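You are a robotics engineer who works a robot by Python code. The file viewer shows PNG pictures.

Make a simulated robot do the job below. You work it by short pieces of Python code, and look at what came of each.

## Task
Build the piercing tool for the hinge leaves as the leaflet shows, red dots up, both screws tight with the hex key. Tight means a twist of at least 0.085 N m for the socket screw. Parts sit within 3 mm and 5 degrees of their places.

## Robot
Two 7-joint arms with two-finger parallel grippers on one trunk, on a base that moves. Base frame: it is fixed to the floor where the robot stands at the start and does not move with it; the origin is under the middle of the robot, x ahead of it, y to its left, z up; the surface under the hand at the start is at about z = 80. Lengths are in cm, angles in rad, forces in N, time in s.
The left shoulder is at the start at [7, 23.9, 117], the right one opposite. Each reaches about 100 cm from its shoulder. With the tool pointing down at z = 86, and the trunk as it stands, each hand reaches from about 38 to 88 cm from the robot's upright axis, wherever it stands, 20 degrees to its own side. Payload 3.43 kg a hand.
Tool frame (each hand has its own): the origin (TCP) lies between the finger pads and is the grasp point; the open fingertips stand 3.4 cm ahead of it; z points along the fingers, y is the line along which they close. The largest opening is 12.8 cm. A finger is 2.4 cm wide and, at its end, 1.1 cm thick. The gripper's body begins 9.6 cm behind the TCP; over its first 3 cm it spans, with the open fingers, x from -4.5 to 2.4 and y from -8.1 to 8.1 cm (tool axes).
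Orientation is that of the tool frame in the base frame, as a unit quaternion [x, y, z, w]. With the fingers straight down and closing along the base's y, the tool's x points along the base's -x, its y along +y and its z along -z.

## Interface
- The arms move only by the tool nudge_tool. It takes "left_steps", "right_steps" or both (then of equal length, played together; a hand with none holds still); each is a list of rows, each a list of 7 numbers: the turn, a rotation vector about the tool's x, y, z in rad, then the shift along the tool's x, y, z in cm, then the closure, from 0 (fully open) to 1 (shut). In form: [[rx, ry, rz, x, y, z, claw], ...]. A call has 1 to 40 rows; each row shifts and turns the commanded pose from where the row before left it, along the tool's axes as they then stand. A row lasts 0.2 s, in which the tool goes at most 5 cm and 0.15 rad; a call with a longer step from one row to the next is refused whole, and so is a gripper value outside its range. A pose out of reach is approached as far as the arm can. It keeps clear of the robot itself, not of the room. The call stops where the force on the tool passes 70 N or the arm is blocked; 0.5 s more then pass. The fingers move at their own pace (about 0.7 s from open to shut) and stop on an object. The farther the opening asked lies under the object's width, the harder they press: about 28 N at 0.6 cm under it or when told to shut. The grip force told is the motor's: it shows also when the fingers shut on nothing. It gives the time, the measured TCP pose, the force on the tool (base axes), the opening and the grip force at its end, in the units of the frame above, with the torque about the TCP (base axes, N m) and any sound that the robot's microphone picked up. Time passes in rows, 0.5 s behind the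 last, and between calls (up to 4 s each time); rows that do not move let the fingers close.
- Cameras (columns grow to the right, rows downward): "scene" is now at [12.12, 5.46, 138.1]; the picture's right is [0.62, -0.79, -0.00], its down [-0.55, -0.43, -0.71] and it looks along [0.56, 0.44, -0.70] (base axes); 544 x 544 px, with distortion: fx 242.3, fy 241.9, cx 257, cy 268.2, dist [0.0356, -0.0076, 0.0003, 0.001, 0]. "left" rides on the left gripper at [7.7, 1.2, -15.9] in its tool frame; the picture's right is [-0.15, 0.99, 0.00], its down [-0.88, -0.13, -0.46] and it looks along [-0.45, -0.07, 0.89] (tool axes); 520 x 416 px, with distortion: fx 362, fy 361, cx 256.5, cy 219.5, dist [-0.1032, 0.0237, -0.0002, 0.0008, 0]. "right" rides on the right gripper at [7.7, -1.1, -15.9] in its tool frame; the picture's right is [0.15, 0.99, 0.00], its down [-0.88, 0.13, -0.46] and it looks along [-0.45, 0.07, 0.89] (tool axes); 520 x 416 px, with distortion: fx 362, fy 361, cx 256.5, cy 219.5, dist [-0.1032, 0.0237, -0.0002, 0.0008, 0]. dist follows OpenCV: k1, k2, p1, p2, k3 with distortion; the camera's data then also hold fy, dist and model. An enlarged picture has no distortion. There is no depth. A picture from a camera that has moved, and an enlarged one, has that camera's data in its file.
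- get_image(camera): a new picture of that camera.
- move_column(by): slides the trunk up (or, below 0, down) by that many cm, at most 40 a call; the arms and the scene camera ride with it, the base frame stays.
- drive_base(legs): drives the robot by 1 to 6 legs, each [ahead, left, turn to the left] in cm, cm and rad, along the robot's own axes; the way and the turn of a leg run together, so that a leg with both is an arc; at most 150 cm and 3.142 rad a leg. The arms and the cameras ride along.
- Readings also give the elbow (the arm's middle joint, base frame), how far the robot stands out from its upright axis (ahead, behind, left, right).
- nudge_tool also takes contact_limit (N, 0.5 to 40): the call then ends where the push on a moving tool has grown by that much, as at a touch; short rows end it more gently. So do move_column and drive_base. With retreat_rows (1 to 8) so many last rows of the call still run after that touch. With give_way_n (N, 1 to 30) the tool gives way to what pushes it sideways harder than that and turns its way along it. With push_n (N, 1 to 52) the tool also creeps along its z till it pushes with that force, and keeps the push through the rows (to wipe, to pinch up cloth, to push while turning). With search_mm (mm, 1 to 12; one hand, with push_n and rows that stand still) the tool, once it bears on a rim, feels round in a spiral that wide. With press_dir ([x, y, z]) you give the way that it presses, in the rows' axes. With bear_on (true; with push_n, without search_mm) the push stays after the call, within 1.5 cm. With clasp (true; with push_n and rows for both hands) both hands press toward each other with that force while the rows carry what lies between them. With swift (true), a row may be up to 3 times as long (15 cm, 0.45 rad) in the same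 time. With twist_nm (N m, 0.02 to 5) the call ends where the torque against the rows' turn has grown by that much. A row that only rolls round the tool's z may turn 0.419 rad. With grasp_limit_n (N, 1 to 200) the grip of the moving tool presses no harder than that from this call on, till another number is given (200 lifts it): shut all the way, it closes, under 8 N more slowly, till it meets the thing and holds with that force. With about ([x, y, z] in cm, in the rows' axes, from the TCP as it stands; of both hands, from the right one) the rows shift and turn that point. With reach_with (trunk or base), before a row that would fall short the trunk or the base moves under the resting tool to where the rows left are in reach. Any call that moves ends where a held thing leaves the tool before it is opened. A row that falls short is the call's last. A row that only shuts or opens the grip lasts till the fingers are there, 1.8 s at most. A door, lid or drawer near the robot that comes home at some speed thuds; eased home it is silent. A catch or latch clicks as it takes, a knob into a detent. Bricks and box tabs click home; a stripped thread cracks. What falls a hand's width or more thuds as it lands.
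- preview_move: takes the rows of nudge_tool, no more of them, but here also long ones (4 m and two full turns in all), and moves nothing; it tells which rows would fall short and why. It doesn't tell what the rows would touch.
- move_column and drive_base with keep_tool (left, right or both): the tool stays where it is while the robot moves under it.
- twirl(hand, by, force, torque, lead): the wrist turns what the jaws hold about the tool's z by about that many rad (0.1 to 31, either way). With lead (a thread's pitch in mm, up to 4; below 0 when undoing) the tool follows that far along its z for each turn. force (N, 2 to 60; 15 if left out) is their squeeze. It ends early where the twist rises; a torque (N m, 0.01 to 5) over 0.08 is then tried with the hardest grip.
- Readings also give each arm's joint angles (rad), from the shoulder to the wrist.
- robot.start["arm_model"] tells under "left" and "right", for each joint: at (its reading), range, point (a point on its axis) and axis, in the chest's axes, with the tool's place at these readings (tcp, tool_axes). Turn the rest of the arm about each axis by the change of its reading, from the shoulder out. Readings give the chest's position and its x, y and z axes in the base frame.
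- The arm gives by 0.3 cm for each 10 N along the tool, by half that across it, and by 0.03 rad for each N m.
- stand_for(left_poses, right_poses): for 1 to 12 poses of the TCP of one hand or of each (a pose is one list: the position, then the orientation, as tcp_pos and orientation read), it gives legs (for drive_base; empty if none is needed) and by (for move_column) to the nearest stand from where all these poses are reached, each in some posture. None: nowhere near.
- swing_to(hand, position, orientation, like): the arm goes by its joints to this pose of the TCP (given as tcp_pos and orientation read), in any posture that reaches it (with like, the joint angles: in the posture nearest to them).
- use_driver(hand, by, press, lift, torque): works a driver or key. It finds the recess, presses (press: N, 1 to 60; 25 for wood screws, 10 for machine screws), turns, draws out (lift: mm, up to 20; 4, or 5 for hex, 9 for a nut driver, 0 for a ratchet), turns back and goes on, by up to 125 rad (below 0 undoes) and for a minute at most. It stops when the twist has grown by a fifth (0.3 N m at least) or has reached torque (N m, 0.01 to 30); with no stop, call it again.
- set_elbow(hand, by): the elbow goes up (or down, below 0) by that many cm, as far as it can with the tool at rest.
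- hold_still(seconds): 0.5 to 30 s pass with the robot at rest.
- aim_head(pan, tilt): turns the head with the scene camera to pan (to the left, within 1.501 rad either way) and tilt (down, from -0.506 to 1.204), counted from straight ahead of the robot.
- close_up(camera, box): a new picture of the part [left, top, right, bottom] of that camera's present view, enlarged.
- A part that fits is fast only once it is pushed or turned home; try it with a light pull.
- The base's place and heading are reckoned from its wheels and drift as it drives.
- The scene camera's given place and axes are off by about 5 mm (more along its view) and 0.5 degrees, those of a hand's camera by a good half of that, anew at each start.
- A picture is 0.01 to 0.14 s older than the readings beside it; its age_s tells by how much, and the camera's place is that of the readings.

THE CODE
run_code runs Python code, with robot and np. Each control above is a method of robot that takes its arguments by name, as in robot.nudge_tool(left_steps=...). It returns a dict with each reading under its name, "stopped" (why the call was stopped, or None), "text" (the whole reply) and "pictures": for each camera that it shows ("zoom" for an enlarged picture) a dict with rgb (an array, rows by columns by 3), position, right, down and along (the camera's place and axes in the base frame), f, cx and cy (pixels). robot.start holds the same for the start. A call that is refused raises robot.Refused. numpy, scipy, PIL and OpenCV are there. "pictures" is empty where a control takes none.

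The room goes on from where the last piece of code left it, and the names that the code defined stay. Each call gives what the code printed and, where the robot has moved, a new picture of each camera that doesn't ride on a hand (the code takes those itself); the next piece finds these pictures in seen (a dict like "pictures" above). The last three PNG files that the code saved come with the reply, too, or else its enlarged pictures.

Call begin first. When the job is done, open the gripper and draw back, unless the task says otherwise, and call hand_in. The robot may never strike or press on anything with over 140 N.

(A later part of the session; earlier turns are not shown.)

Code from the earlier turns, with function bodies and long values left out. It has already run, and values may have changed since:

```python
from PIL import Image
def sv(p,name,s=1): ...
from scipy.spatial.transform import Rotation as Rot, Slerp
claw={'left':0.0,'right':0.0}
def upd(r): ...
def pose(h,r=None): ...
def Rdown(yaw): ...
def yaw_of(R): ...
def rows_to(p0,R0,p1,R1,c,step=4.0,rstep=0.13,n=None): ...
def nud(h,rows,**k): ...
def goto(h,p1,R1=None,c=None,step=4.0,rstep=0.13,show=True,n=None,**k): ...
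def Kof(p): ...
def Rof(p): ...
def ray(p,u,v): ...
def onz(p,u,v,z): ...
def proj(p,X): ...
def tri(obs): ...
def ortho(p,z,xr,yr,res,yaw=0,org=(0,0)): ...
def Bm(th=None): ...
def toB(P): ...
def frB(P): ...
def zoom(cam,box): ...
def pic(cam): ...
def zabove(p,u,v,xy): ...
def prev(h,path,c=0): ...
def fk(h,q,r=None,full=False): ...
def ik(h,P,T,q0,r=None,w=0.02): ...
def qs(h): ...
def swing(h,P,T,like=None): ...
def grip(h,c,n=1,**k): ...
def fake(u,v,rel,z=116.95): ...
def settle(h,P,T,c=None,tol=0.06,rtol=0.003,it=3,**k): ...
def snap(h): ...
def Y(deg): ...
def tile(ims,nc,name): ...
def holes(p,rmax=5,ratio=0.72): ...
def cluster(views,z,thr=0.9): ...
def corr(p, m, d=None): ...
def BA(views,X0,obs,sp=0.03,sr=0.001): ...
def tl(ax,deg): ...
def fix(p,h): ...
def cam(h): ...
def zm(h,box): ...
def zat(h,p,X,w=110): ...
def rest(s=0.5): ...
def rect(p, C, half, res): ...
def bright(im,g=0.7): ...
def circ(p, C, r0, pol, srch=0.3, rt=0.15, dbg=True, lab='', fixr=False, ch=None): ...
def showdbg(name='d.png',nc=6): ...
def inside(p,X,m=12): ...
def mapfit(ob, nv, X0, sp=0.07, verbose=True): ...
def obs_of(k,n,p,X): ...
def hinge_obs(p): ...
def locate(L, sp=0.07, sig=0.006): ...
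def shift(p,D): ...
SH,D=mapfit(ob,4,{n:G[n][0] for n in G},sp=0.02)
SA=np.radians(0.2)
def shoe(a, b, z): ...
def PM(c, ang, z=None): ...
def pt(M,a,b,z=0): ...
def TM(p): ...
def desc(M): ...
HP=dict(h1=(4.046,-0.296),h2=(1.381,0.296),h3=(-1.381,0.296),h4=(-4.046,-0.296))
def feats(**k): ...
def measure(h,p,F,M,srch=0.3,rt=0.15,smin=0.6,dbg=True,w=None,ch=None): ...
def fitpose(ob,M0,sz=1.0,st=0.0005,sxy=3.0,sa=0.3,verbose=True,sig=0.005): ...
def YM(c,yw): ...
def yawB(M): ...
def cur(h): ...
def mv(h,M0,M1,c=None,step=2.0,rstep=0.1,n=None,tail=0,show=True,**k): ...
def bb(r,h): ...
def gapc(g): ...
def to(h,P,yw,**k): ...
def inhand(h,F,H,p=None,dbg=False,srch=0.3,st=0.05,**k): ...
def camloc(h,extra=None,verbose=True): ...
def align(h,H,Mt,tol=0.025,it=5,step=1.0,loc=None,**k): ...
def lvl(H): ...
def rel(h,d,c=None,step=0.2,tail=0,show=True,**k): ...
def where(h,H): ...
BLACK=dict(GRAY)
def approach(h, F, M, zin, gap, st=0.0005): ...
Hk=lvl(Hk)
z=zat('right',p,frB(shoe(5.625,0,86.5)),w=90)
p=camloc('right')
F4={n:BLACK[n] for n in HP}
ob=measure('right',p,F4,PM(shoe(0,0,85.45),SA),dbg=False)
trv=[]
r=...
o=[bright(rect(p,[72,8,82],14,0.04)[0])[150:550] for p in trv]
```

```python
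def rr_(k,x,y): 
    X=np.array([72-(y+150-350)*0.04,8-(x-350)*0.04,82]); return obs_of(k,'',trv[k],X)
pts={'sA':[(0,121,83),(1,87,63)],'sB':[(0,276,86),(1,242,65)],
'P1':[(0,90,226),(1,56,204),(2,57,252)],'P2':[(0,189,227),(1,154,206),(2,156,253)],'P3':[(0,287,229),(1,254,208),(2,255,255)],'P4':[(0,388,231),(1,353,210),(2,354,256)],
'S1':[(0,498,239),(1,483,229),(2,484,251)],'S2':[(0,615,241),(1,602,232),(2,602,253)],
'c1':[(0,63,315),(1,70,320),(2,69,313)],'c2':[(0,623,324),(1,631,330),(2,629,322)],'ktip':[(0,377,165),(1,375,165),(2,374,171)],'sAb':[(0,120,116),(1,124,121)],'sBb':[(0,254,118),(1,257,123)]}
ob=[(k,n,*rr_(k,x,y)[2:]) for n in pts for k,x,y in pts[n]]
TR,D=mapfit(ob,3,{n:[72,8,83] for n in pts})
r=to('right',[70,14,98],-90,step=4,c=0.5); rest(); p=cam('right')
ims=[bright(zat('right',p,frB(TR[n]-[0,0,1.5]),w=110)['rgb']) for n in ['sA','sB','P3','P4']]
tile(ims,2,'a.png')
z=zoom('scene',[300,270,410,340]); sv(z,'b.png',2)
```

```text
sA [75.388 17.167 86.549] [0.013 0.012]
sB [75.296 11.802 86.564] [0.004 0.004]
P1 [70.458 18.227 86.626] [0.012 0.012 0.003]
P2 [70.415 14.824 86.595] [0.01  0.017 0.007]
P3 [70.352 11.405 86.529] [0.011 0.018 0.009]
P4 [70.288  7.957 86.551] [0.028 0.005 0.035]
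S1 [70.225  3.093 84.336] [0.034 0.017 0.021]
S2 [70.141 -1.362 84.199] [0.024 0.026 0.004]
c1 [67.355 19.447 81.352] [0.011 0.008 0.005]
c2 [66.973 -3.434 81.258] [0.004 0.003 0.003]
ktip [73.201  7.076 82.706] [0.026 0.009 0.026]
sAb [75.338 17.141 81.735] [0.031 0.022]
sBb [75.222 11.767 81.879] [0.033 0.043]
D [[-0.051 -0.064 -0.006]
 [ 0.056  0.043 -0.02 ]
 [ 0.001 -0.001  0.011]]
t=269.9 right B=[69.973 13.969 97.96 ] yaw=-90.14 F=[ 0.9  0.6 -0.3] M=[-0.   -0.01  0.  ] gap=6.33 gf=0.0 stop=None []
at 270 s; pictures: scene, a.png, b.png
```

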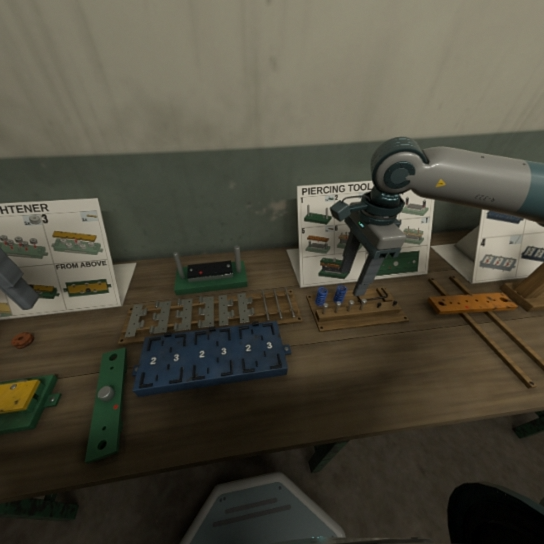

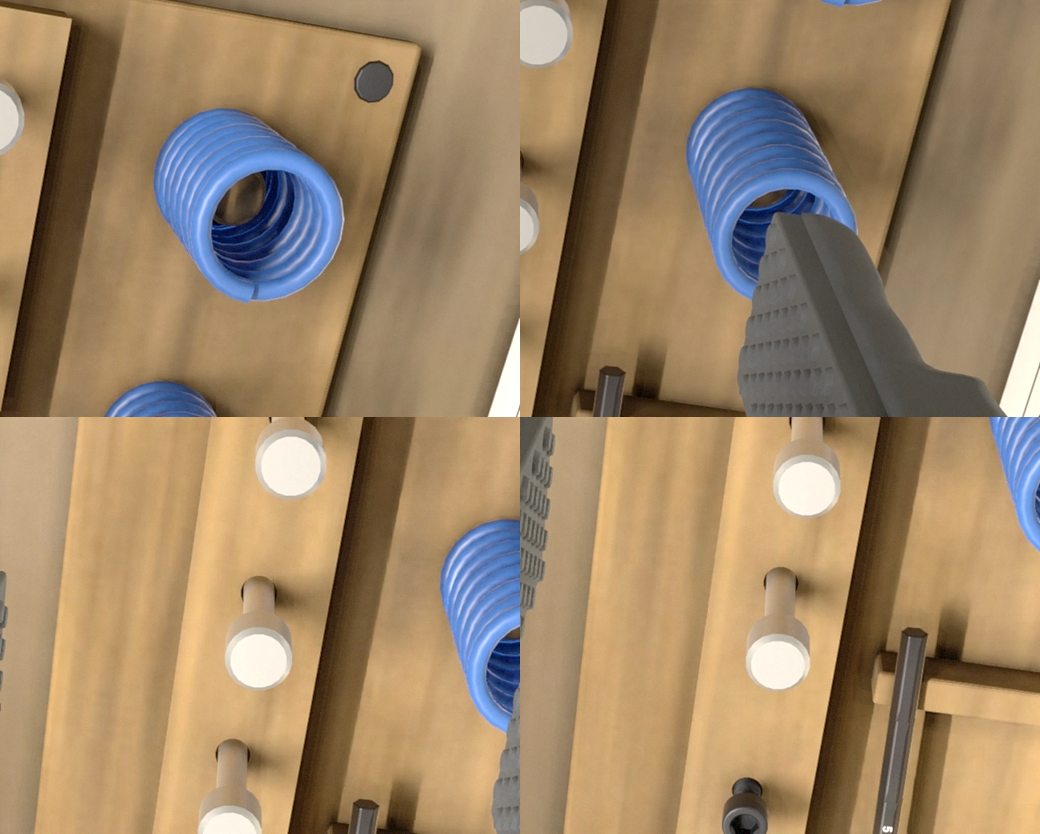

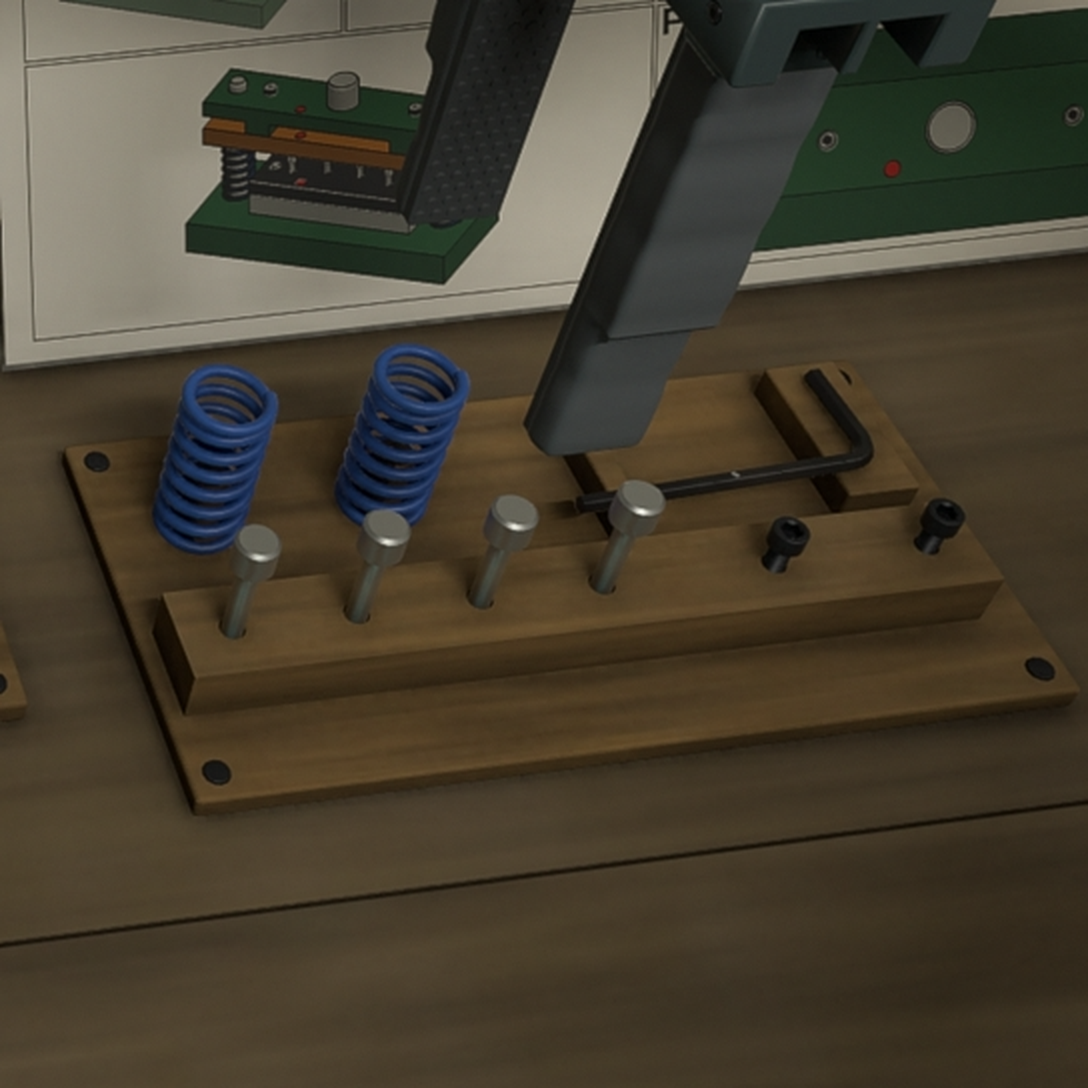

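```python
def springring(p,C,srch=0.4,dbg=True):
    z=zat(p['h'],p,frB(C),w=110); z['position']=p['position']
    Xo,ro,so=circ(z,C,1.25,-1,srch=srch,rt=0.1,lab='out',ch=(-1,0,1),dbg=dbg)
    Xi,ri,si=circ(z,Xo,0.93,1,srch=0.2,rt=0.1,lab='in',dbg=dbg)
    print('ring',Xo,round(ro,3),round(so,2),Xi,round(ri,3),round(si,2)); return Xo,Xi,z
r=to('right',[75.4,12,95],-90,c=gapc(4.4)); rest(); p=cam('right')
for n in ['sA','sB']: Xo,Xi,z=springring(p,[*TR[n][:2],86.45])
r=to('right',[75.4,17.15,92],-90,c=gapc(3.8)); rest(); p=cam('right')
Xo,Xi,z=springring(p,[*TR['sA'][:2],86.45]); showdbg()
Image.fromarray(bright(p['rgb'])).resize((1040,832)).save('a.png')
```

```text
t=271.7 right B=[75.603 12.121 94.91 ] yaw=-90.14 F=[1.1 0.2 0.1] M=[0.02 0.02 0.01] gap=4.37 gf=0.0 stop=None []
ring [75.446 17.166 86.45 ] 1.257 0.89 [75.409 17.311 86.45 ] 0.835 0.65
ring [75.367 11.751 86.45 ] 1.262 0.83 [75.355 11.779 86.45 ] 0.91 0.57
t=273.3 right B=[75.257 16.937 92.   ] yaw=-89.72 F=[ 0.2  0.7 -0.3] M=[-0.05  0.02 -0.01] gap=3.74 gf=0.1 stop=None []
ring [75.566 17.301 86.45 ] 1.262 0.77 [75.56  17.326 86.45 ] 0.915 0.56
at 274 s; pictures: scene, d.png, a.png
```

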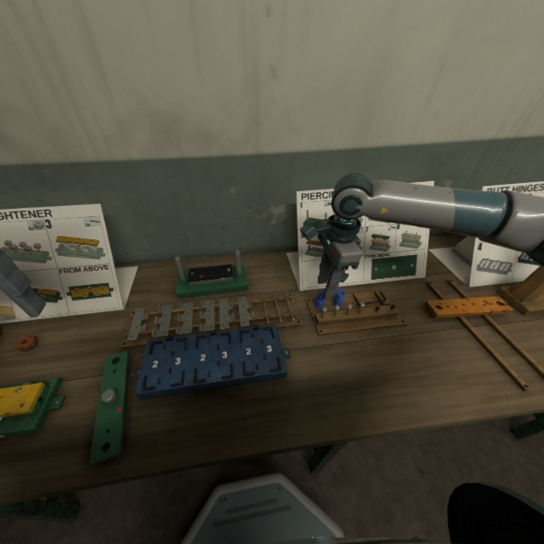

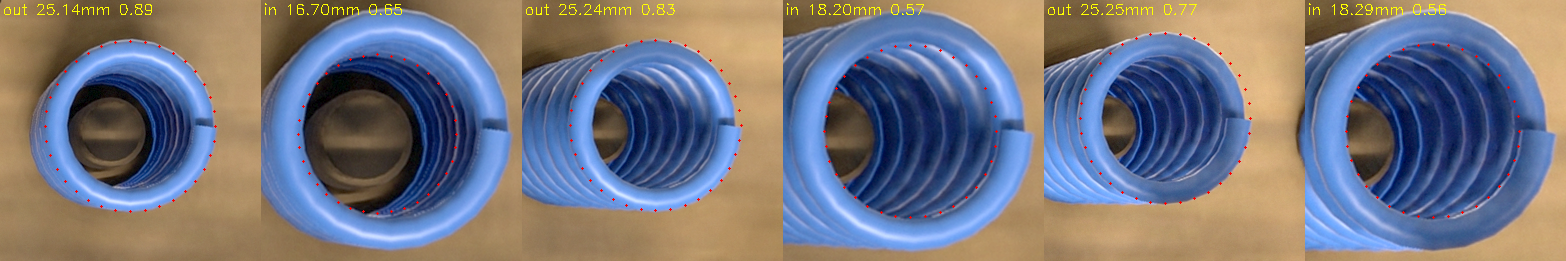

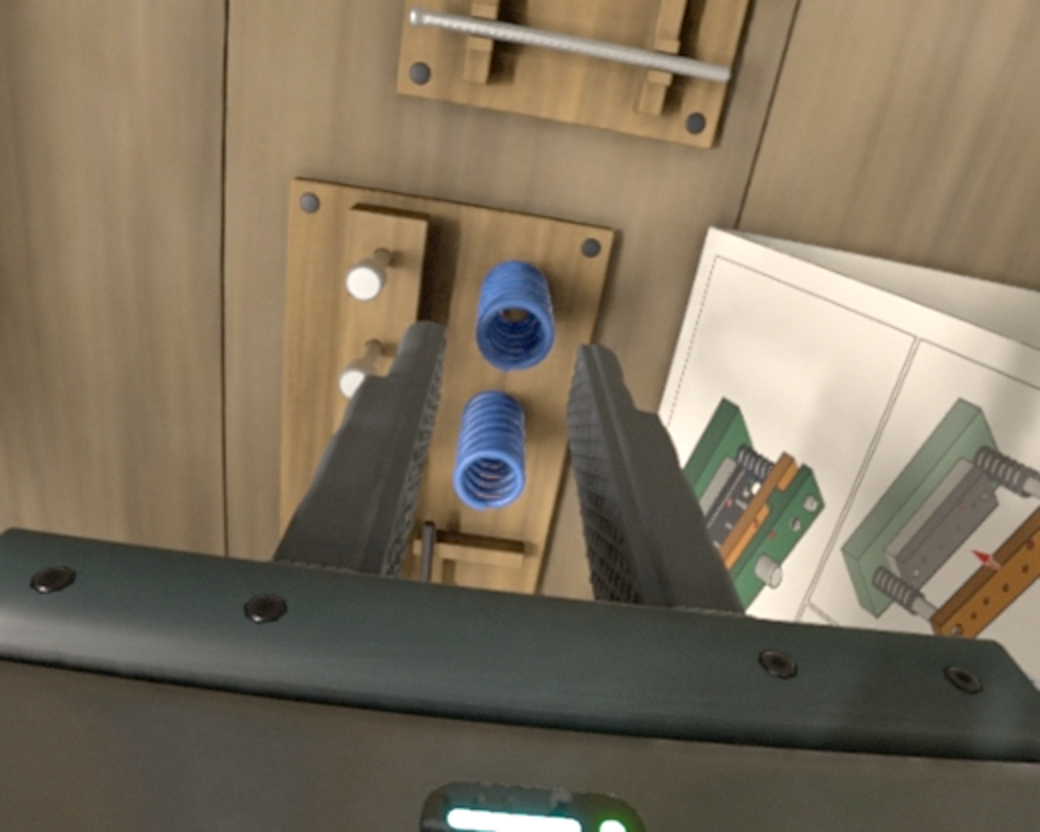

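```python
def pickspring(X,p):
    r=mv('right',TM(p),YM([X[0]-0.03,X[1],90.5],-90),c=gapc(3.7),step=0.7,tail=2,contact_limit=4)
    p=cam('right'); Xo,Xi,z=springring(p,[X[0],X[1],86.45],dbg=False)
    r=mv('right',TM(p),YM([Xo[0]-0.03,Xo[1],87.0],-90),step=0.4,tail=2,contact_limit=3)
    if r['stopped']: return None,p
    p=cam('right'); Xo,Xi,z=springring(p,[Xo[0],Xo[1],86.45],dbg=False)
    hin=np.linalg.inv(TM(p))@np.r_[Xo,1]; print('in hand before',hin)
    if abs(hin[1]-0.03)>0.06 or abs(hin[0])>0.2:
        r=nud('right',[[0,0,0,float(hin[0]),float(hin[1]-0.03),0,claw['right']],[0,0,0,0,0,0,claw['right']]])
    r=grip('right',1.0,3,grasp_limit_n=12)
    r=rel('right',[0,0,3],step=0.3,contact_limit=8)
    r=rel('right',[0,0,7],step=1.5,tail=2)
    p=cam('right'); C=(TM(p)@np.array([0,0.03,hin[2],1]))[:3]
    Xo,Xi,z=springring(p,C); hin=(np.linalg.inv(TM(p))@np.r_[Xo,1])[:3]; print('in hand',hin)
    return hin,p
hs,p=pickspring(Xo,p); showdbg()
Image.fromarray(bright(p['rgb'])).resize((1040,832)).save('a.png')
z=zoom('scene',[280,230,380,330]); sv(z,'b.png',1.5)
```

```text
t=275.0 right B=[75.354 17.509 90.44 ] yaw=-90.04 F=[ 0.3 -0.4 -0.2] M=[-0.   -0.01 -0.02] gap=3.74 gf=0.1 stop=None []
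ring [75.441 17.36  86.45 ] 1.258 0.78 [75.44  17.384 86.45 ] 0.909 0.59
t=277.5 right B=[75.38  17.436 86.85 ] yaw=-90.04 F=[-0.  -0.1  0.6] M=[ 0.    0.04 -0.03] gap=3.74 gf=0.0 stop=None []
ring [75.39  17.307 86.45 ] 1.261 0.74 [75.392 17.331 86.45 ] 0.909 0.6
in hand before [0.074 0.052 0.563 1.   ]
t=279.1 right B=[75.417 17.422 86.89 ] yaw=-90.14 F=[0.  0.6 0.3] M=[-0.01  0.    0.03] gap=2.6 gf=10.1 stop=None []
t=281.6 right B=[75.52  17.469 89.94 ] yaw=-90.14 F=[-0.6  0.1  0.1] M=[ 0.02  0.02 -0.01] gap=2.6 gf=9.7 stop=None []
t=283.2 right B=[75.717 17.395 97.04 ] yaw=-90.30 F=[ 0.1  0.8 -0.4] M=[-0.01 -0.03 -0.02] gap=2.6 gf=10.3 stop=None []
ring [75.644 17.322 96.403] 1.232 0.47 [75.666 17.305 96.403] 0.913 0.56
in hand [0.068 0.002 0.564]
at 283 s; pictures: scene, d.png, a.png, b.png
```

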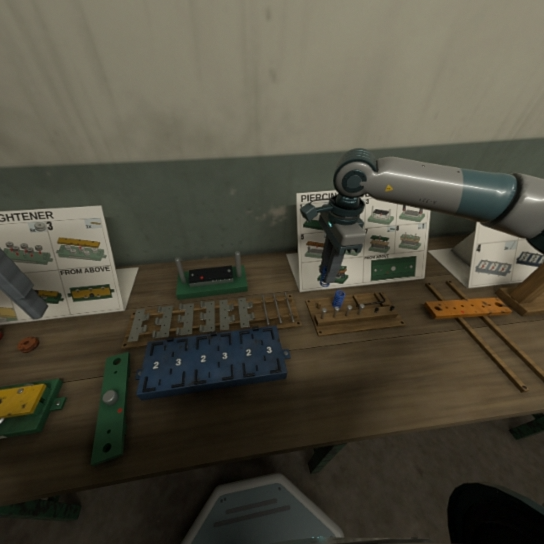

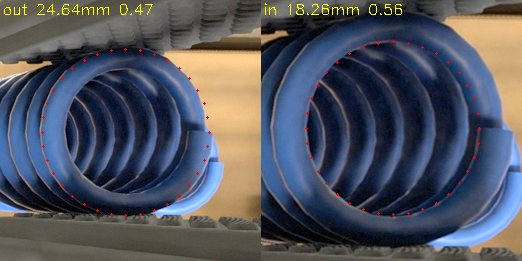

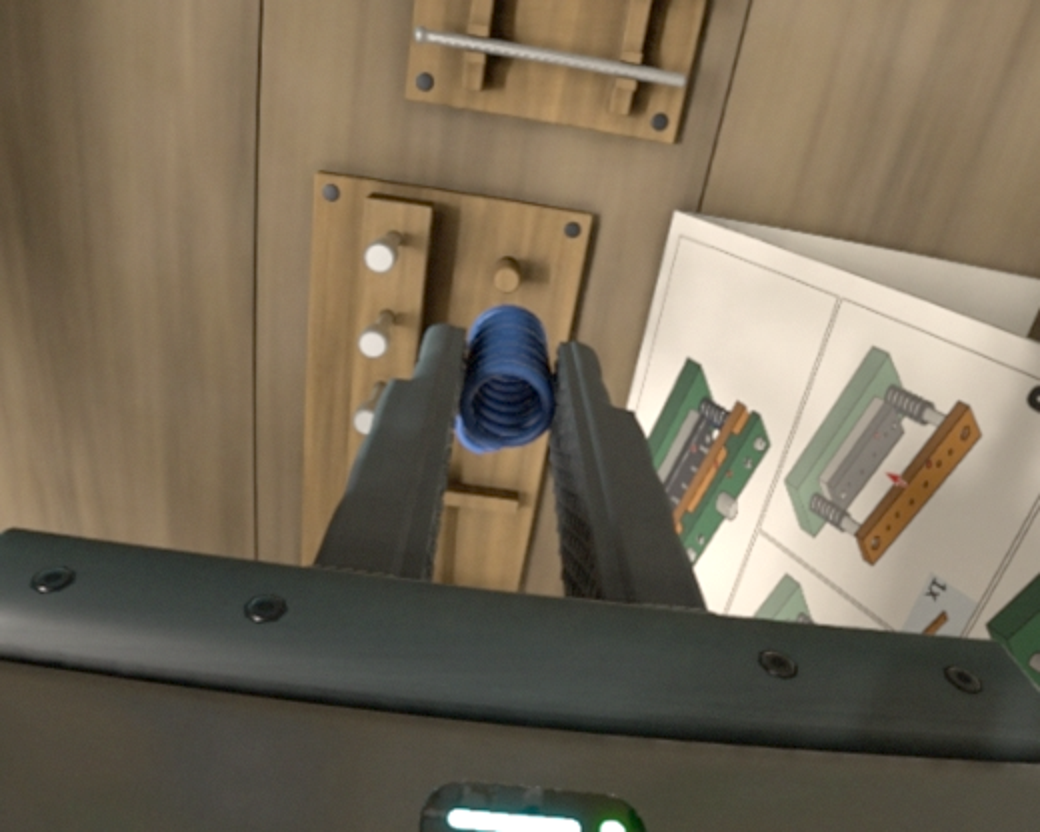

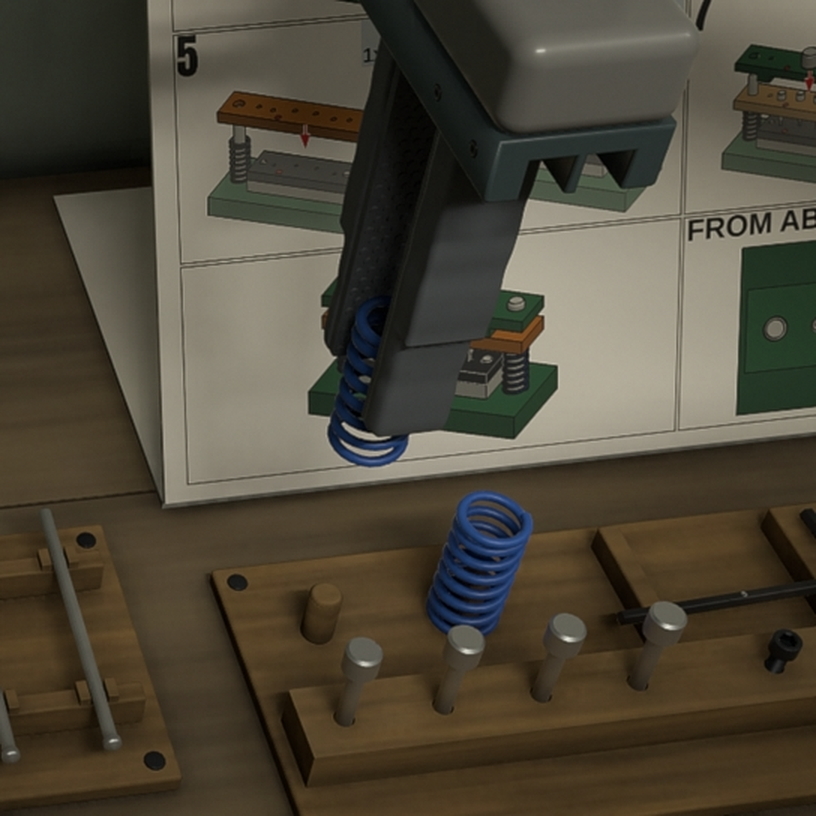

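```python
def HT(x,y,z):
    H=np.eye(4);H[:3,:3]=Rot.from_euler('z',np.pi/2).as_matrix()@np.diag([1.,-1,-1]);H[:3,3]=[x,y,z];return H
def align2(h,H,Mt,tol=0.04,it=5,step=1.0,ztol=0.15,rot=True,**k):
    # first move corrects the turn too; later ones only shift (unless the turn is far off)
    for i in range(it):
        p=camloc(h,verbose=False); T=TM(p); M=T@H
        e=Mt[:3,3]-M[:3,3]; ea=np.degrees(Rot.from_matrix(Mt[:3,:3]@M[:3,:3].T).as_rotvec())
        print('  err',e,'deg',ea)
        rok=np.abs(ea).max()<0.45 or not rot
        if (np.linalg.norm(e[:2])<tol and abs(e[2])<ztol and rok) or i==it-1: break
        if rok and np.linalg.norm(e)<0.5: r=rel(h,e*0.85,step=step,show=False,tail=2,**k)
        else: r=mv(h,T,Mt@np.linalg.inv(H),step=step,show=False,tail=2,**k)
        if r['stopped']: bb(r,h); return camloc(h)
    return p
def scz(X,w=90):
    sc=pic('scene'); u,v=proj(sc,frB(X))[0]; return zoom('scene',[u-w/2,v-w/2,u+w/2,v+w/2])
Hs=HT(0.07,0.02,5.8)
r=to('right',[74,40,102],-90,step=3)
r=to('right',[90.4,56.7,101],-90,step=3); rest()
p=align2('right',Hs,PM([*SH['p1'][:2],93.0],0),contact_limit=3)
Image.fromarray(bright(zat('right',p,frB(SH['p1']),w=130)['rgb'])).resize((1040,832)).save('a.png')
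Image.fromarray(bright(scz(SH['p1'],60)['rgb'])).resize((1000,1000)).save('b.png')
```

```text
t=285.4 right B=[ 73.753  40.24  101.87 ] yaw=-90.14 F=[ 0.5 -0.1 -0.7] M=[-0.02 -0.02 -0.01] gap=2.6 gf=9.9 stop=None []
t=287.6 right B=[ 90.065  56.571 101.01 ] yaw=-89.56 F=[ 0.  -0.5  0. ] M=[-0.02 -0.02 -0.01] gap=2.6 gf=9.8 stop=None []
  err [ 0.443  0.343 -2.125] deg [ 0.188  0.119 -0.32 ]
  err [-0.06   0.011 -0.037] deg [0.176 0.159 0.216]
  err [-0.043  0.017 -0.021] deg [0.188 0.144 0.193]
  err [-0.041  0.013 -0.023] deg [0.185 0.144 0.193]
  err [-0.043  0.015 -0.022] deg [0.185 0.144 0.193]
at 293 s; pictures: scene, a.png, b.png
```

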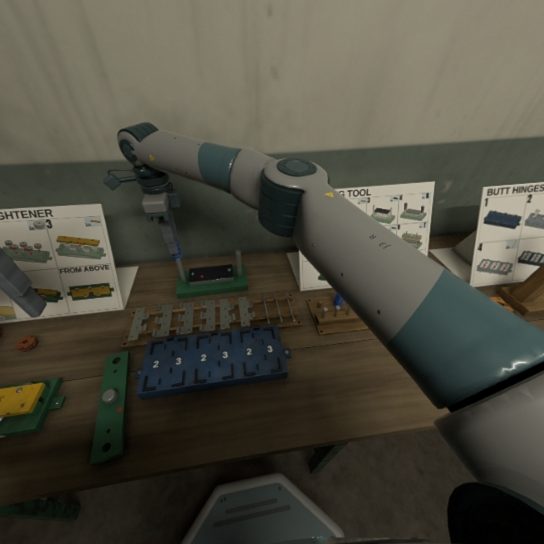

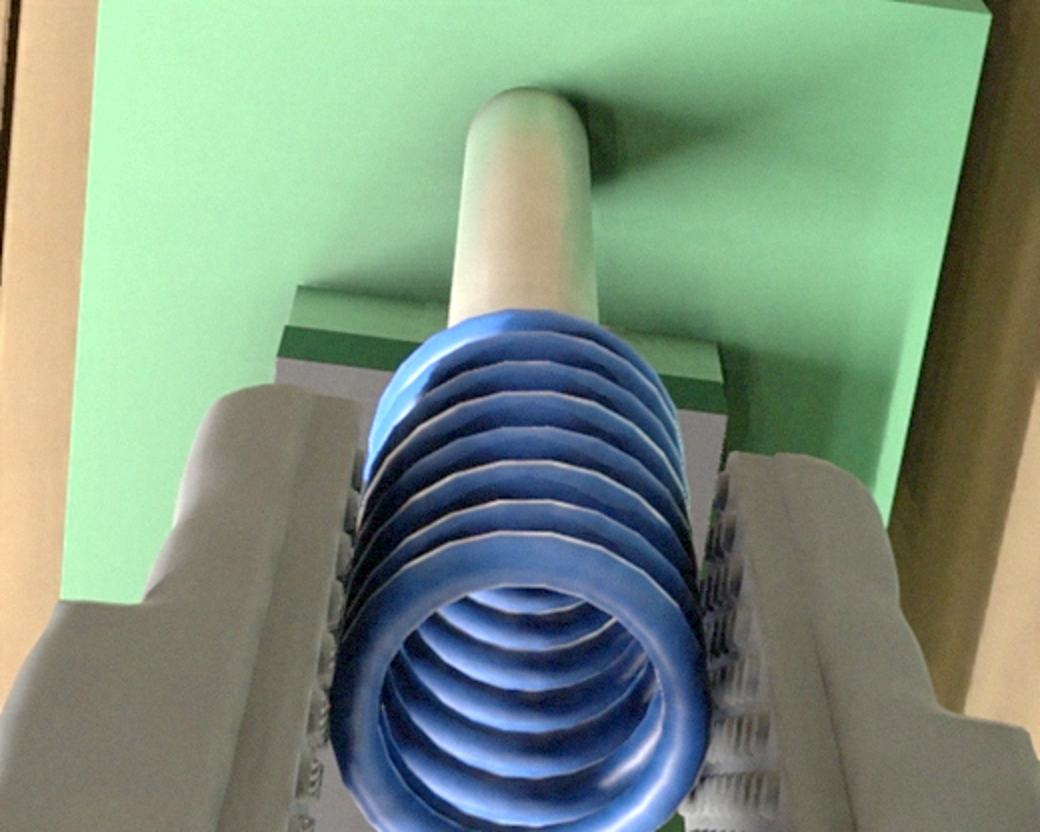

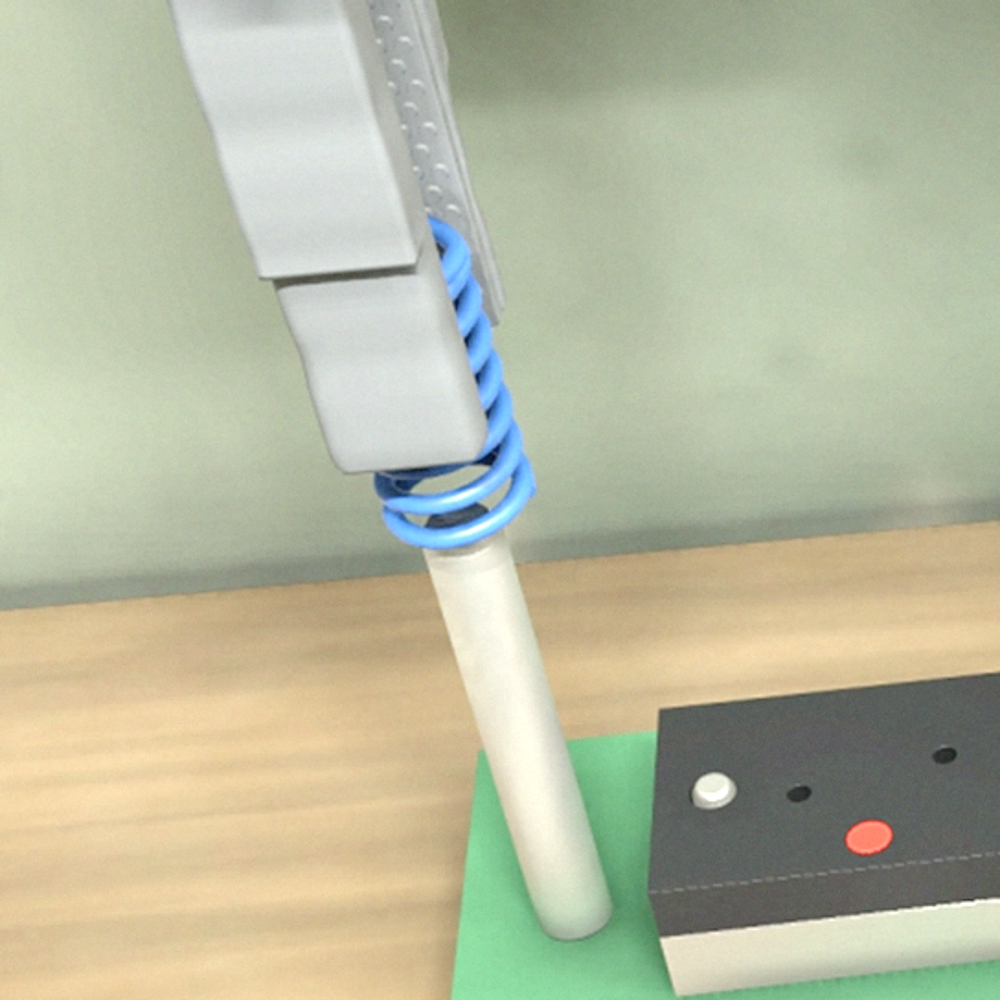

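```python
def descend(h,H,xy,zs,lim=4,step=0.25,ang=0,gain=0.8):
    for z in zs:
        p=camloc(h,verbose=False); M=TM(p)@H; e=np.r_[np.array(xy)-M[:2,3],z-M[2,3]]
        print('  at',M[:3,3],'err',e[:2],'tilt',np.degrees(Rot.from_matrix(M[:3,:3]).as_rotvec()))
        e[:2]*=gain
        r=rel(h,e,step=step,contact_limit=lim)
        if r['stopped']: break
    p=camloc(h,verbose=False); M=TM(p)@H; print('  end',M[:3,3],'err',np.array(xy)-M[:2,3])
    return r,p,M
r,p,M=descend('right',Hs,SH['p1'][:2],[91.5,89,86,83.3,82.3],lim=4)
Image.fromarray(bright(scz(SH['p1']-[0,0,5],60)['rgb'])).resize((800,800)).save('b.png')
```

```text
at [90.47  56.829 93.023] err [-0.043  0.014] tilt [-0.185 -0.144 -0.193]
t=294.5 right B=[90.498 56.986 97.36 ] yaw=-90.14 F=[-0.3 -0.4 -0.3] M=[ 0.02 -0.02 -0.01] gap=2.6 gf=9.7 stop=None []
  at [90.402 56.808 91.575] err [0.025 0.036] tilt [-0.235  0.04  -0.21 ]
t=297.1 right B=[90.579 56.945 94.72 ] yaw=-90.14 F=[ 0.4 -0.5  0.6] M=[0.03 0.02 0.04] gap=2.6 gf=10.1 stop=None []
  at [90.394 56.853 89.021] err [ 0.033 -0.009] tilt [-0.16  -0.146 -0.126]
t=300.1 right B=[90.433 57.042 91.84 ] yaw=-90.14 F=[ 0.   0.4 -0.9] M=[0.04 0.01 0.  ] gap=2.6 gf=10.1 stop=None []
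  at [90.378 56.891 86.043] err [ 0.048 -0.047] tilt [-0.28  -0.122 -0.166]
t=302.7 right B=[90.404 57.021 88.95 ] yaw=-90.14 F=[ 0.5 -0.5 -1. ] M=[ 0.02 -0.03  0.  ] gap=2.6 gf=9.5 stop=None []
  at [90.348 56.837 83.292] err [0.078 0.007] tilt [-0.161 -0.091 -0.13 ]
t=303.8 right B=[90.547 56.946 88.66 ] yaw=-90.14 F=[0.2 0.2 1.9] M=[-0.01 -0.03  0.01] gap=2.6 gf=9.7 stop=stopped in row 3 (right hand): the force on the tool changed by as much as was asked; the commanded pose now lies on the row's line, as far along as the tool got []
  end [90.356 56.88  82.936] err [ 0.071 -0.036]
at 304 s; pictures: scene, b.png
```

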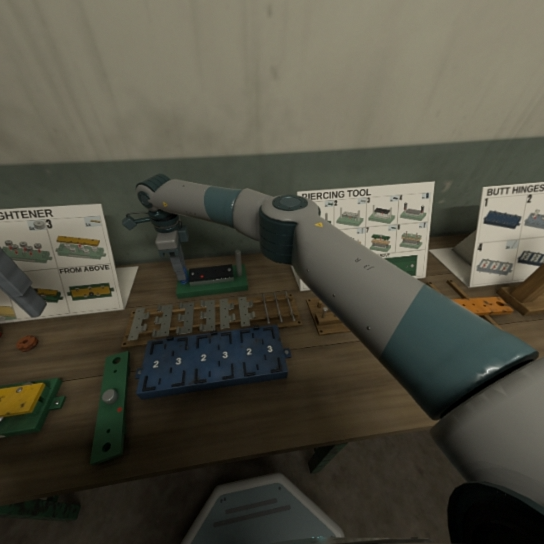

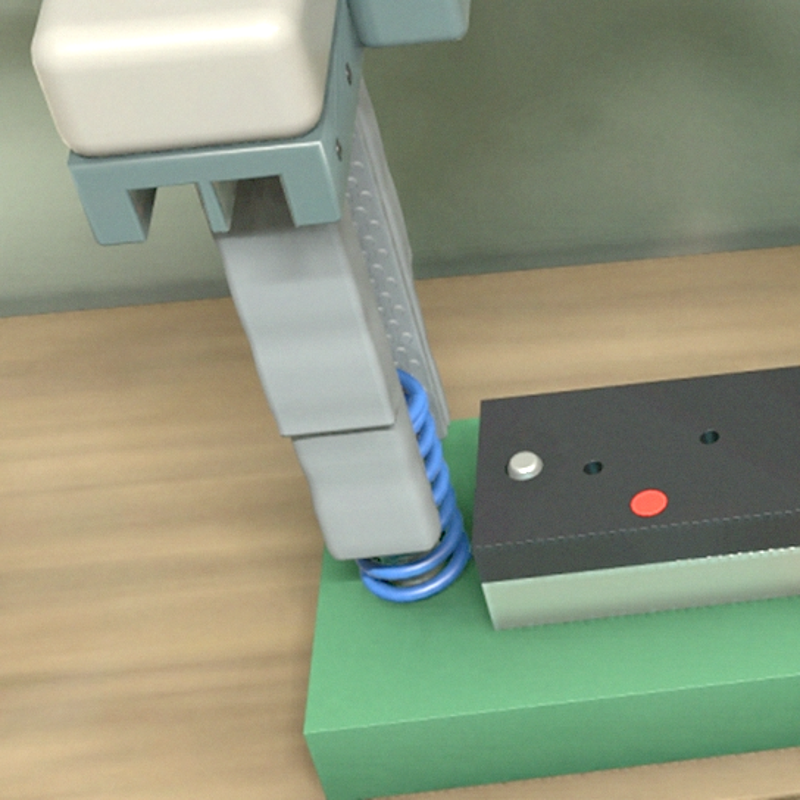

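```python
r=grip('right',gapc(4.2),2)
r=rel('right',[0,0,11],step=1.2)
r=to('right',[72,40,102],-90,step=4)
r=to('right',[74,14,98],-90,step=4)
r=to('right',[75.35,11.8,93],-90,step=2); rest(); p=cam('right')
Xo,Xi,z=springring(p,[75.35,11.8,86.45],dbg=False)
hs,p=pickspring(Xo,p)
Hs=HT(hs[0],0.02,hs[2]+5.5)
r=to('right',[72,25,102],-90,step=3)
r=to('right',[76,39.5,102],-90,step=3)
r=to('right',[90.4,39.5,101],-90,step=3); rest()
p=align2('right',Hs,PM([*SH['p2'][:2],93.0],0),contact_limit=3,tol=0.05,it=4)
Image.fromarray(bright(zat('right',p,frB(SH['p2']),w=130)['rgb'])).resize((800,640)).save('a.png')
Image.fromarray(bright(scz(SH['p2'],60)['rgb'])).resize((800,800)).save('b.png'); showdbg()
```

```text
t=304.6 right B=[90.565 56.907 88.63 ] yaw=-90.14 F=[-0.4  0.  -0.6] M=[-0.01  0.    0.  ] gap=4.16 gf=0.0 stop=None []
t=307.2 right B=[90.601 56.947 99.56 ] yaw=-90.14 F=[ 0.6  0.1 -0.2] M=[-0.01  0.03  0.  ] gap=4.16 gf=0.1 stop=None []
t=309.2 right B=[ 72.131  40.013 102.11 ] yaw=-90.04 F=[ 0.1 -0.3 -1.3] M=[0. 0. 0.] gap=4.16 gf=0.1 stop=None []
t=311.9 right B=[73.748 14.042 97.75 ] yaw=-89.98 F=[-0.1 -0.2 -0.7] M=[ 0.    0.   -0.02] gap=4.16 gf=0.1 stop=None []
t=313.2 right B=[75.316 11.641 92.95 ] yaw=-90.04 F=[ 0.1  0.2 -1.1] M=[-0.02  0.02  0.  ] gap=4.16 gf=0.1 stop=None []
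ring [75.265 11.883 86.45 ] 1.258 0.82 [75.263 11.911 86.45 ] 0.914 0.65
t=315.3 right B=[75.355 11.829 90.72 ] yaw=-90.04 F=[0.4 0.3 0.4] M=[0.01 0.01 0.04] gap=3.64 gf=0.0 stop=None []
ring [75.343 11.834 86.45 ] 1.257 0.78 [75.342 11.859 86.45 ] 0.91 0.63
t=317.9 right B=[75.365 11.943 86.95 ] yaw=-89.72 F=[-0.1 -0.3 -0.8] M=[ 0.04 -0.01  0.02] gap=3.64 gf=0.2 stop=None []
ring [75.386 11.784 86.45 ] 1.252 0.75 [75.388 11.806 86.45 ] 0.901 0.56
in hand before [-0.045 -0.041  0.529  1.   ]
t=319.8 right B=[75.321 11.938 86.99 ] yaw=-89.88 F=[0.8 1.2 0.5] M=[-0.05  0.02 -0.01] gap=2.56 gf=10.3 stop=None []
t=322.4 right B=[75.373 11.993 89.93 ] yaw=-89.88 F=[ 0.1 -0.5 -1.5] M=[ 0.02  0.02 -0.03] gap=2.54 gf=10.6 stop=None []
t=323.9 right B=[75.317 12.1   96.99 ] yaw=-89.88 F=[ 0.4  0.8 -1. ] M=[ 0.01  0.01 -0.01] gap=2.54 gf=11.2 stop=None []
ring [75.517 11.832 96.348] 1.239 0.67 [75.545 11.839 96.348] 0.904 0.51
in hand [ 0.007 -0.011  0.529]
t=325.5 right B=[ 71.571  24.924 102.03 ] yaw=-89.88 F=[0.  0.1 0.2] M=[-0.03  0.06  0.  ] gap=2.54 gf=10.6 stop=None []
t=327.3 right B=[ 76.224  39.54  102.25 ] yaw=-89.88 F=[-0.4  0.  -0.9] M=[-0.02 -0.02 -0.02] gap=2.54 gf=10.4 stop=None []
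t=328.9 right B=[ 90.536  39.612 100.98 ] yaw=-90.30 F=[-0.   0.2 -1.2] M=[-0.01 -0.03 -0.01] gap=2.54 gf=10.7 stop=None []
  err [ 0.087 -0.299 -1.852] deg [-0.084 -0.03   0.292]
  err [ 0.141  0.178 -0.008] deg [-0.024 -0.073 -0.088]
  err [ 0.008  0.003 -0.   ] deg [-0.074 -0.171 -0.167]
at 332 s; pictures: scene, a.png, b.png, d.png
```

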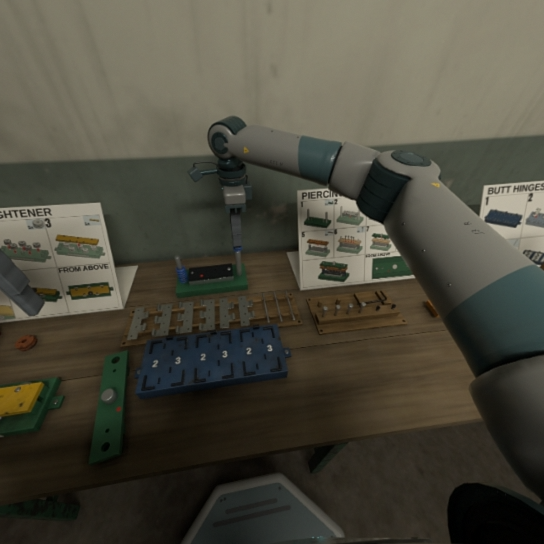

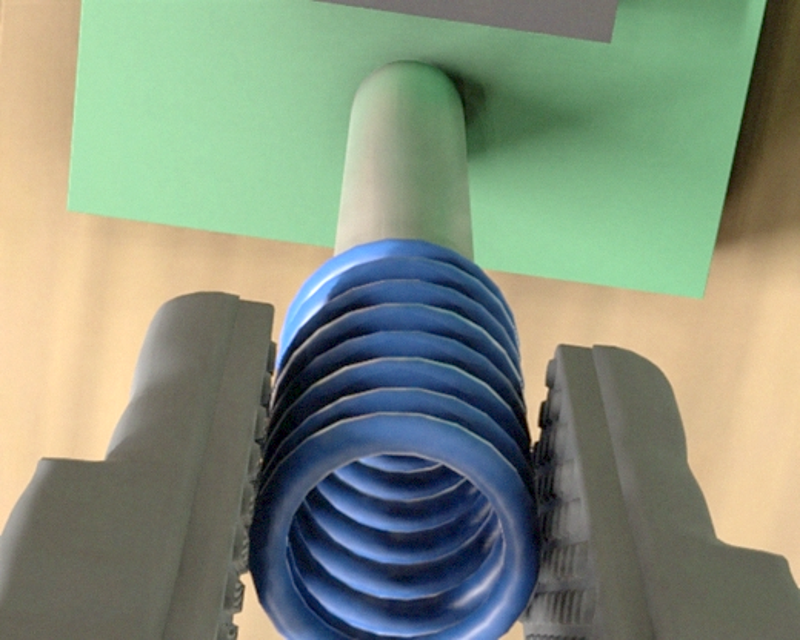

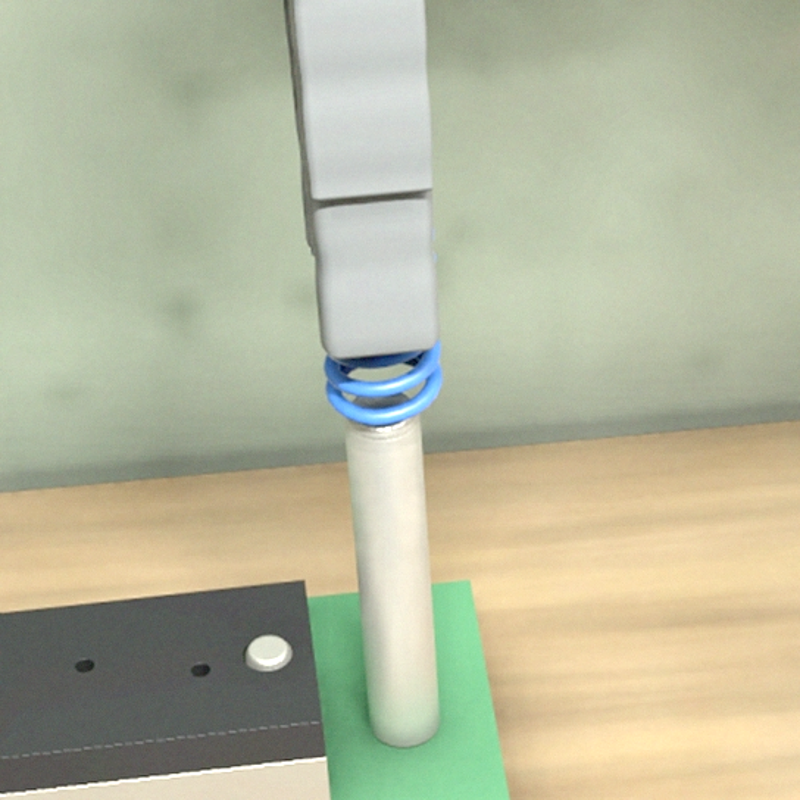

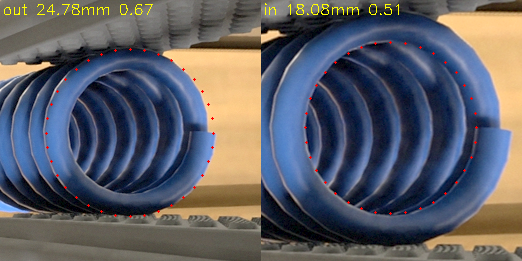

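```python
r,p,M=descend('right',Hs,SH['p2'][:2],[91.7,90,87.5,85,83.2,82.2],lim=4,step=0.2)
Image.fromarray(bright(scz(SH['p2']-[0,0,5],60)['rgb'])).resize((800,800)).save('b.png')
```

```text
at [90.478 39.472 93.   ] err [0.008 0.003] tilt [0.074 0.171 0.167]
t=334.2 right B=[90.616 39.454 97.77 ] yaw=-89.88 F=[-1.1  1.  -0.1] M=[ 0.13  0.05 -0.03] gap=2.54 gf=10.5 stop=None []
  at [90.491 39.461 91.707] err [-0.005  0.015] tilt [0.283 0.115 0.163]
t=336.4 right B=[90.708 39.473 96.06 ] yaw=-89.88 F=[-2.1  2.6  0.6] M=[0.09 0.09 0.03] gap=2.54 gf=10.5 stop=None []
  at [90.548 39.496 90.053] err [-0.061 -0.021] tilt [0.341 0.33  0.176]
t=339.6 right B=[90.798 39.429 93.34 ] yaw=-89.82 F=[-1.2  3.7 -0.5] M=[0.04 0.03 0.03] gap=2.54 gf=10.6 stop=None []
  at [90.502 39.503 87.433] err [-0.015 -0.028] tilt [0.217 0.108 0.25 ]
t=342.6 right B=[90.699 39.477 90.89 ] yaw=-89.82 F=[-1.4  3.3  0.7] M=[0.05 0.01 0.02] gap=2.54 gf=10.8 stop=None []
  at [90.491 39.486 85.043] err [-0.004 -0.011] tilt [0.277 0.116 0.167]
t=345.0 right B=[90.681 39.43  89.19 ] yaw=-89.82 F=[0.3 1.3 0.8] M=[ 0.04  0.02 -0.01] gap=2.54 gf=10.0 stop=None []
  at [90.468 39.463 83.224] err [0.019 0.012] tilt [0.035 0.093 0.078]
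t=346.7 right B=[90.661 39.491 88.81 ] yaw=-89.82 F=[1.2 1.  0.3] M=[ 0.01 -0.    0.01] gap=2.54 gf=11.0 stop=stopped in row 6 (right hand): the force on the tool changed by as much as was asked; the commanded pose now lies on the row's line, as far along as the tool got []
  end [90.468 39.483 82.77 ] err [ 0.018 -0.008]
at 347 s; pictures: scene, b.png
```

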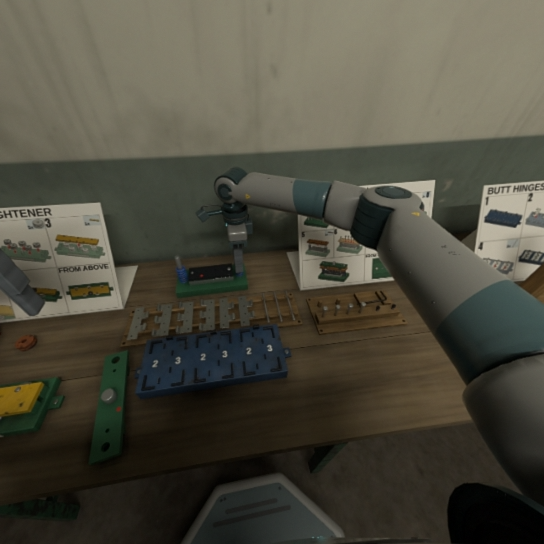

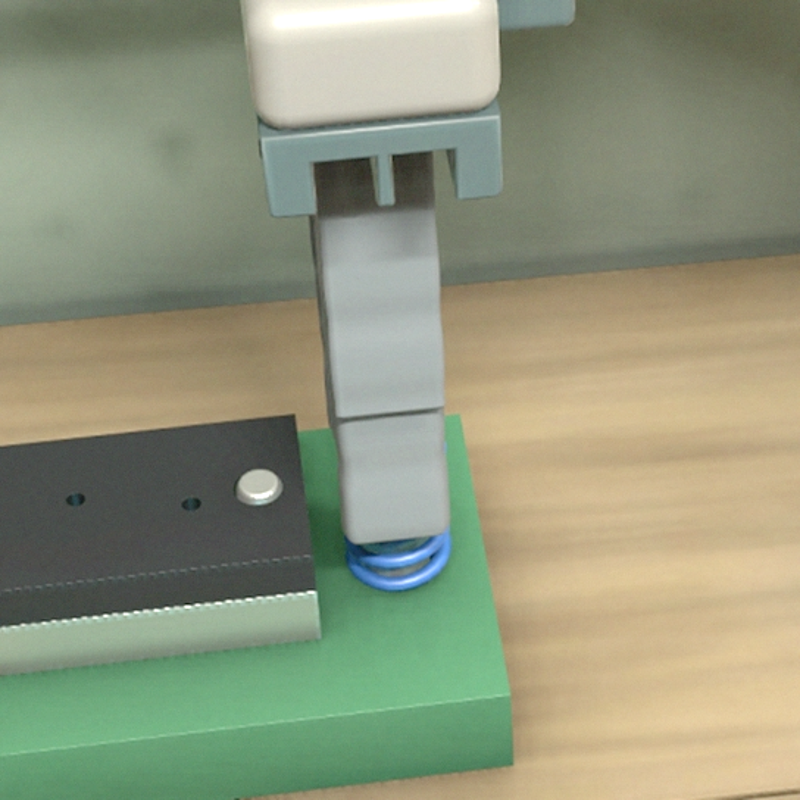

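```python
r=grip('right',gapc(4.2),2)
r=rel('right',[0,0,11],step=1.2)
Image.fromarray(bright(scz(shoe(0,0,86),90)['rgb'])).resize((800,800)).save('b.png')
r=to('right',[72,38,102],-90,step=4)
r=to('right',[62,5,100],-90,step=4)
r=to('right',[67,-23.5,97],-94,step=4)
r=to('right',[68.2,-23.5,91],-94.3,c=gapc(6.6),grasp_limit_n=200); rest()
p=cam('right'); Mo=PM([68.2,-23.55,82.9],np.radians(-4.3))
ORG={'G1':(8.685,0,0,0.73,1),'G2':(-8.685,0,0,0.88,1),**{n:(*HP[n],0,0.31,1) for n in HP},'s1':(6.0,0,0,0.29,1),'s2':(-6.0,0,0,0.29,1)}
ob=measure('right',p,ORG,Mo,srch=0.4,rt=0.2); Mo=fitpose([o for o in ob if o['n'][0]!='s'],Mo); showdbg(nc=4)
def local(M,o):
    Mi=np.linalg.inv(M); oo=(Mi@np.r_[o['o'],1])[:3]; d=Mi[:3,:3]@o['d']; X=oo+d*(o['x'][2]-oo[2])/d[2]; return X[[1,0,2]]
for o in ob: print(o['n'],local(Mo,o))
Image.fromarray(bright(p['rgb'])).resize((1040,832)).save('a.png')
```

```text
t=347.5 right B=[90.683 39.29  88.65 ] yaw=-89.82 F=[-0.3 -0.5 -0.1] M=[-0.03  0.   -0.03] gap=4.15 gf=0.2 stop=None []
t=350.1 right B=[90.654 39.386 99.71 ] yaw=-89.82 F=[ 0.6 -0.2  0.4] M=[-0.05 -0.   -0.04] gap=4.15 gf=0.0 stop=None []
t=351.7 right B=[ 71.872  37.751 102.07 ] yaw=-89.88 F=[-0.3  0.1 -0.2] M=[-0.03 -0.01 -0.02] gap=4.15 gf=0.0 stop=None []
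t=354.8 right B=[62.265  5.289 99.63 ] yaw=-89.88 F=[-0.8  0.4  0.1] M=[-0.03 -0.03 -0.04] gap=4.15 gf=0.0 stop=None []
t=357.5 right B=[ 66.805 -23.344  97.39 ] yaw=-94.08 F=[ 0.1 -0.6  0.6] M=[-0.    0.02 -0.02] gap=4.15 gf=0.0 stop=None []
t=358.9 right B=[ 68.248 -23.542  91.19 ] yaw=-94.08 F=[-0.7 -0.4  0.5] M=[-0.03 -0.01  0.01] gap=6.68 gf=0.1 stop=None []
c=[ 68.261 -23.601  82.809] rot(u,v,z)deg=[-0.003 -0.    -4.2  ] {'G1': (0.001, 14.29), 'G2': (0.002, 17.23), 'h1': (0.001, 6.51), 'h2': (0.001, 6.51), 'h3': (0.003, 6.53), 'h4': (0.002, 6.51)}
G1 [8.684 0.001 0.   ]
G2 [-8.687  0.002  0.   ]
h1 [ 4.046 -0.295  0.   ]
h2 [1.382 0.295 0.   ]
h3 [-1.382  0.293  0.   ]
h4 [-4.044 -0.296  0.   ]
s1 [ 6.017 -0.001  0.   ]
s2 [-6.019  0.     0.   ]
at 359 s; pictures: scene, b.png, d.png, a.png
```

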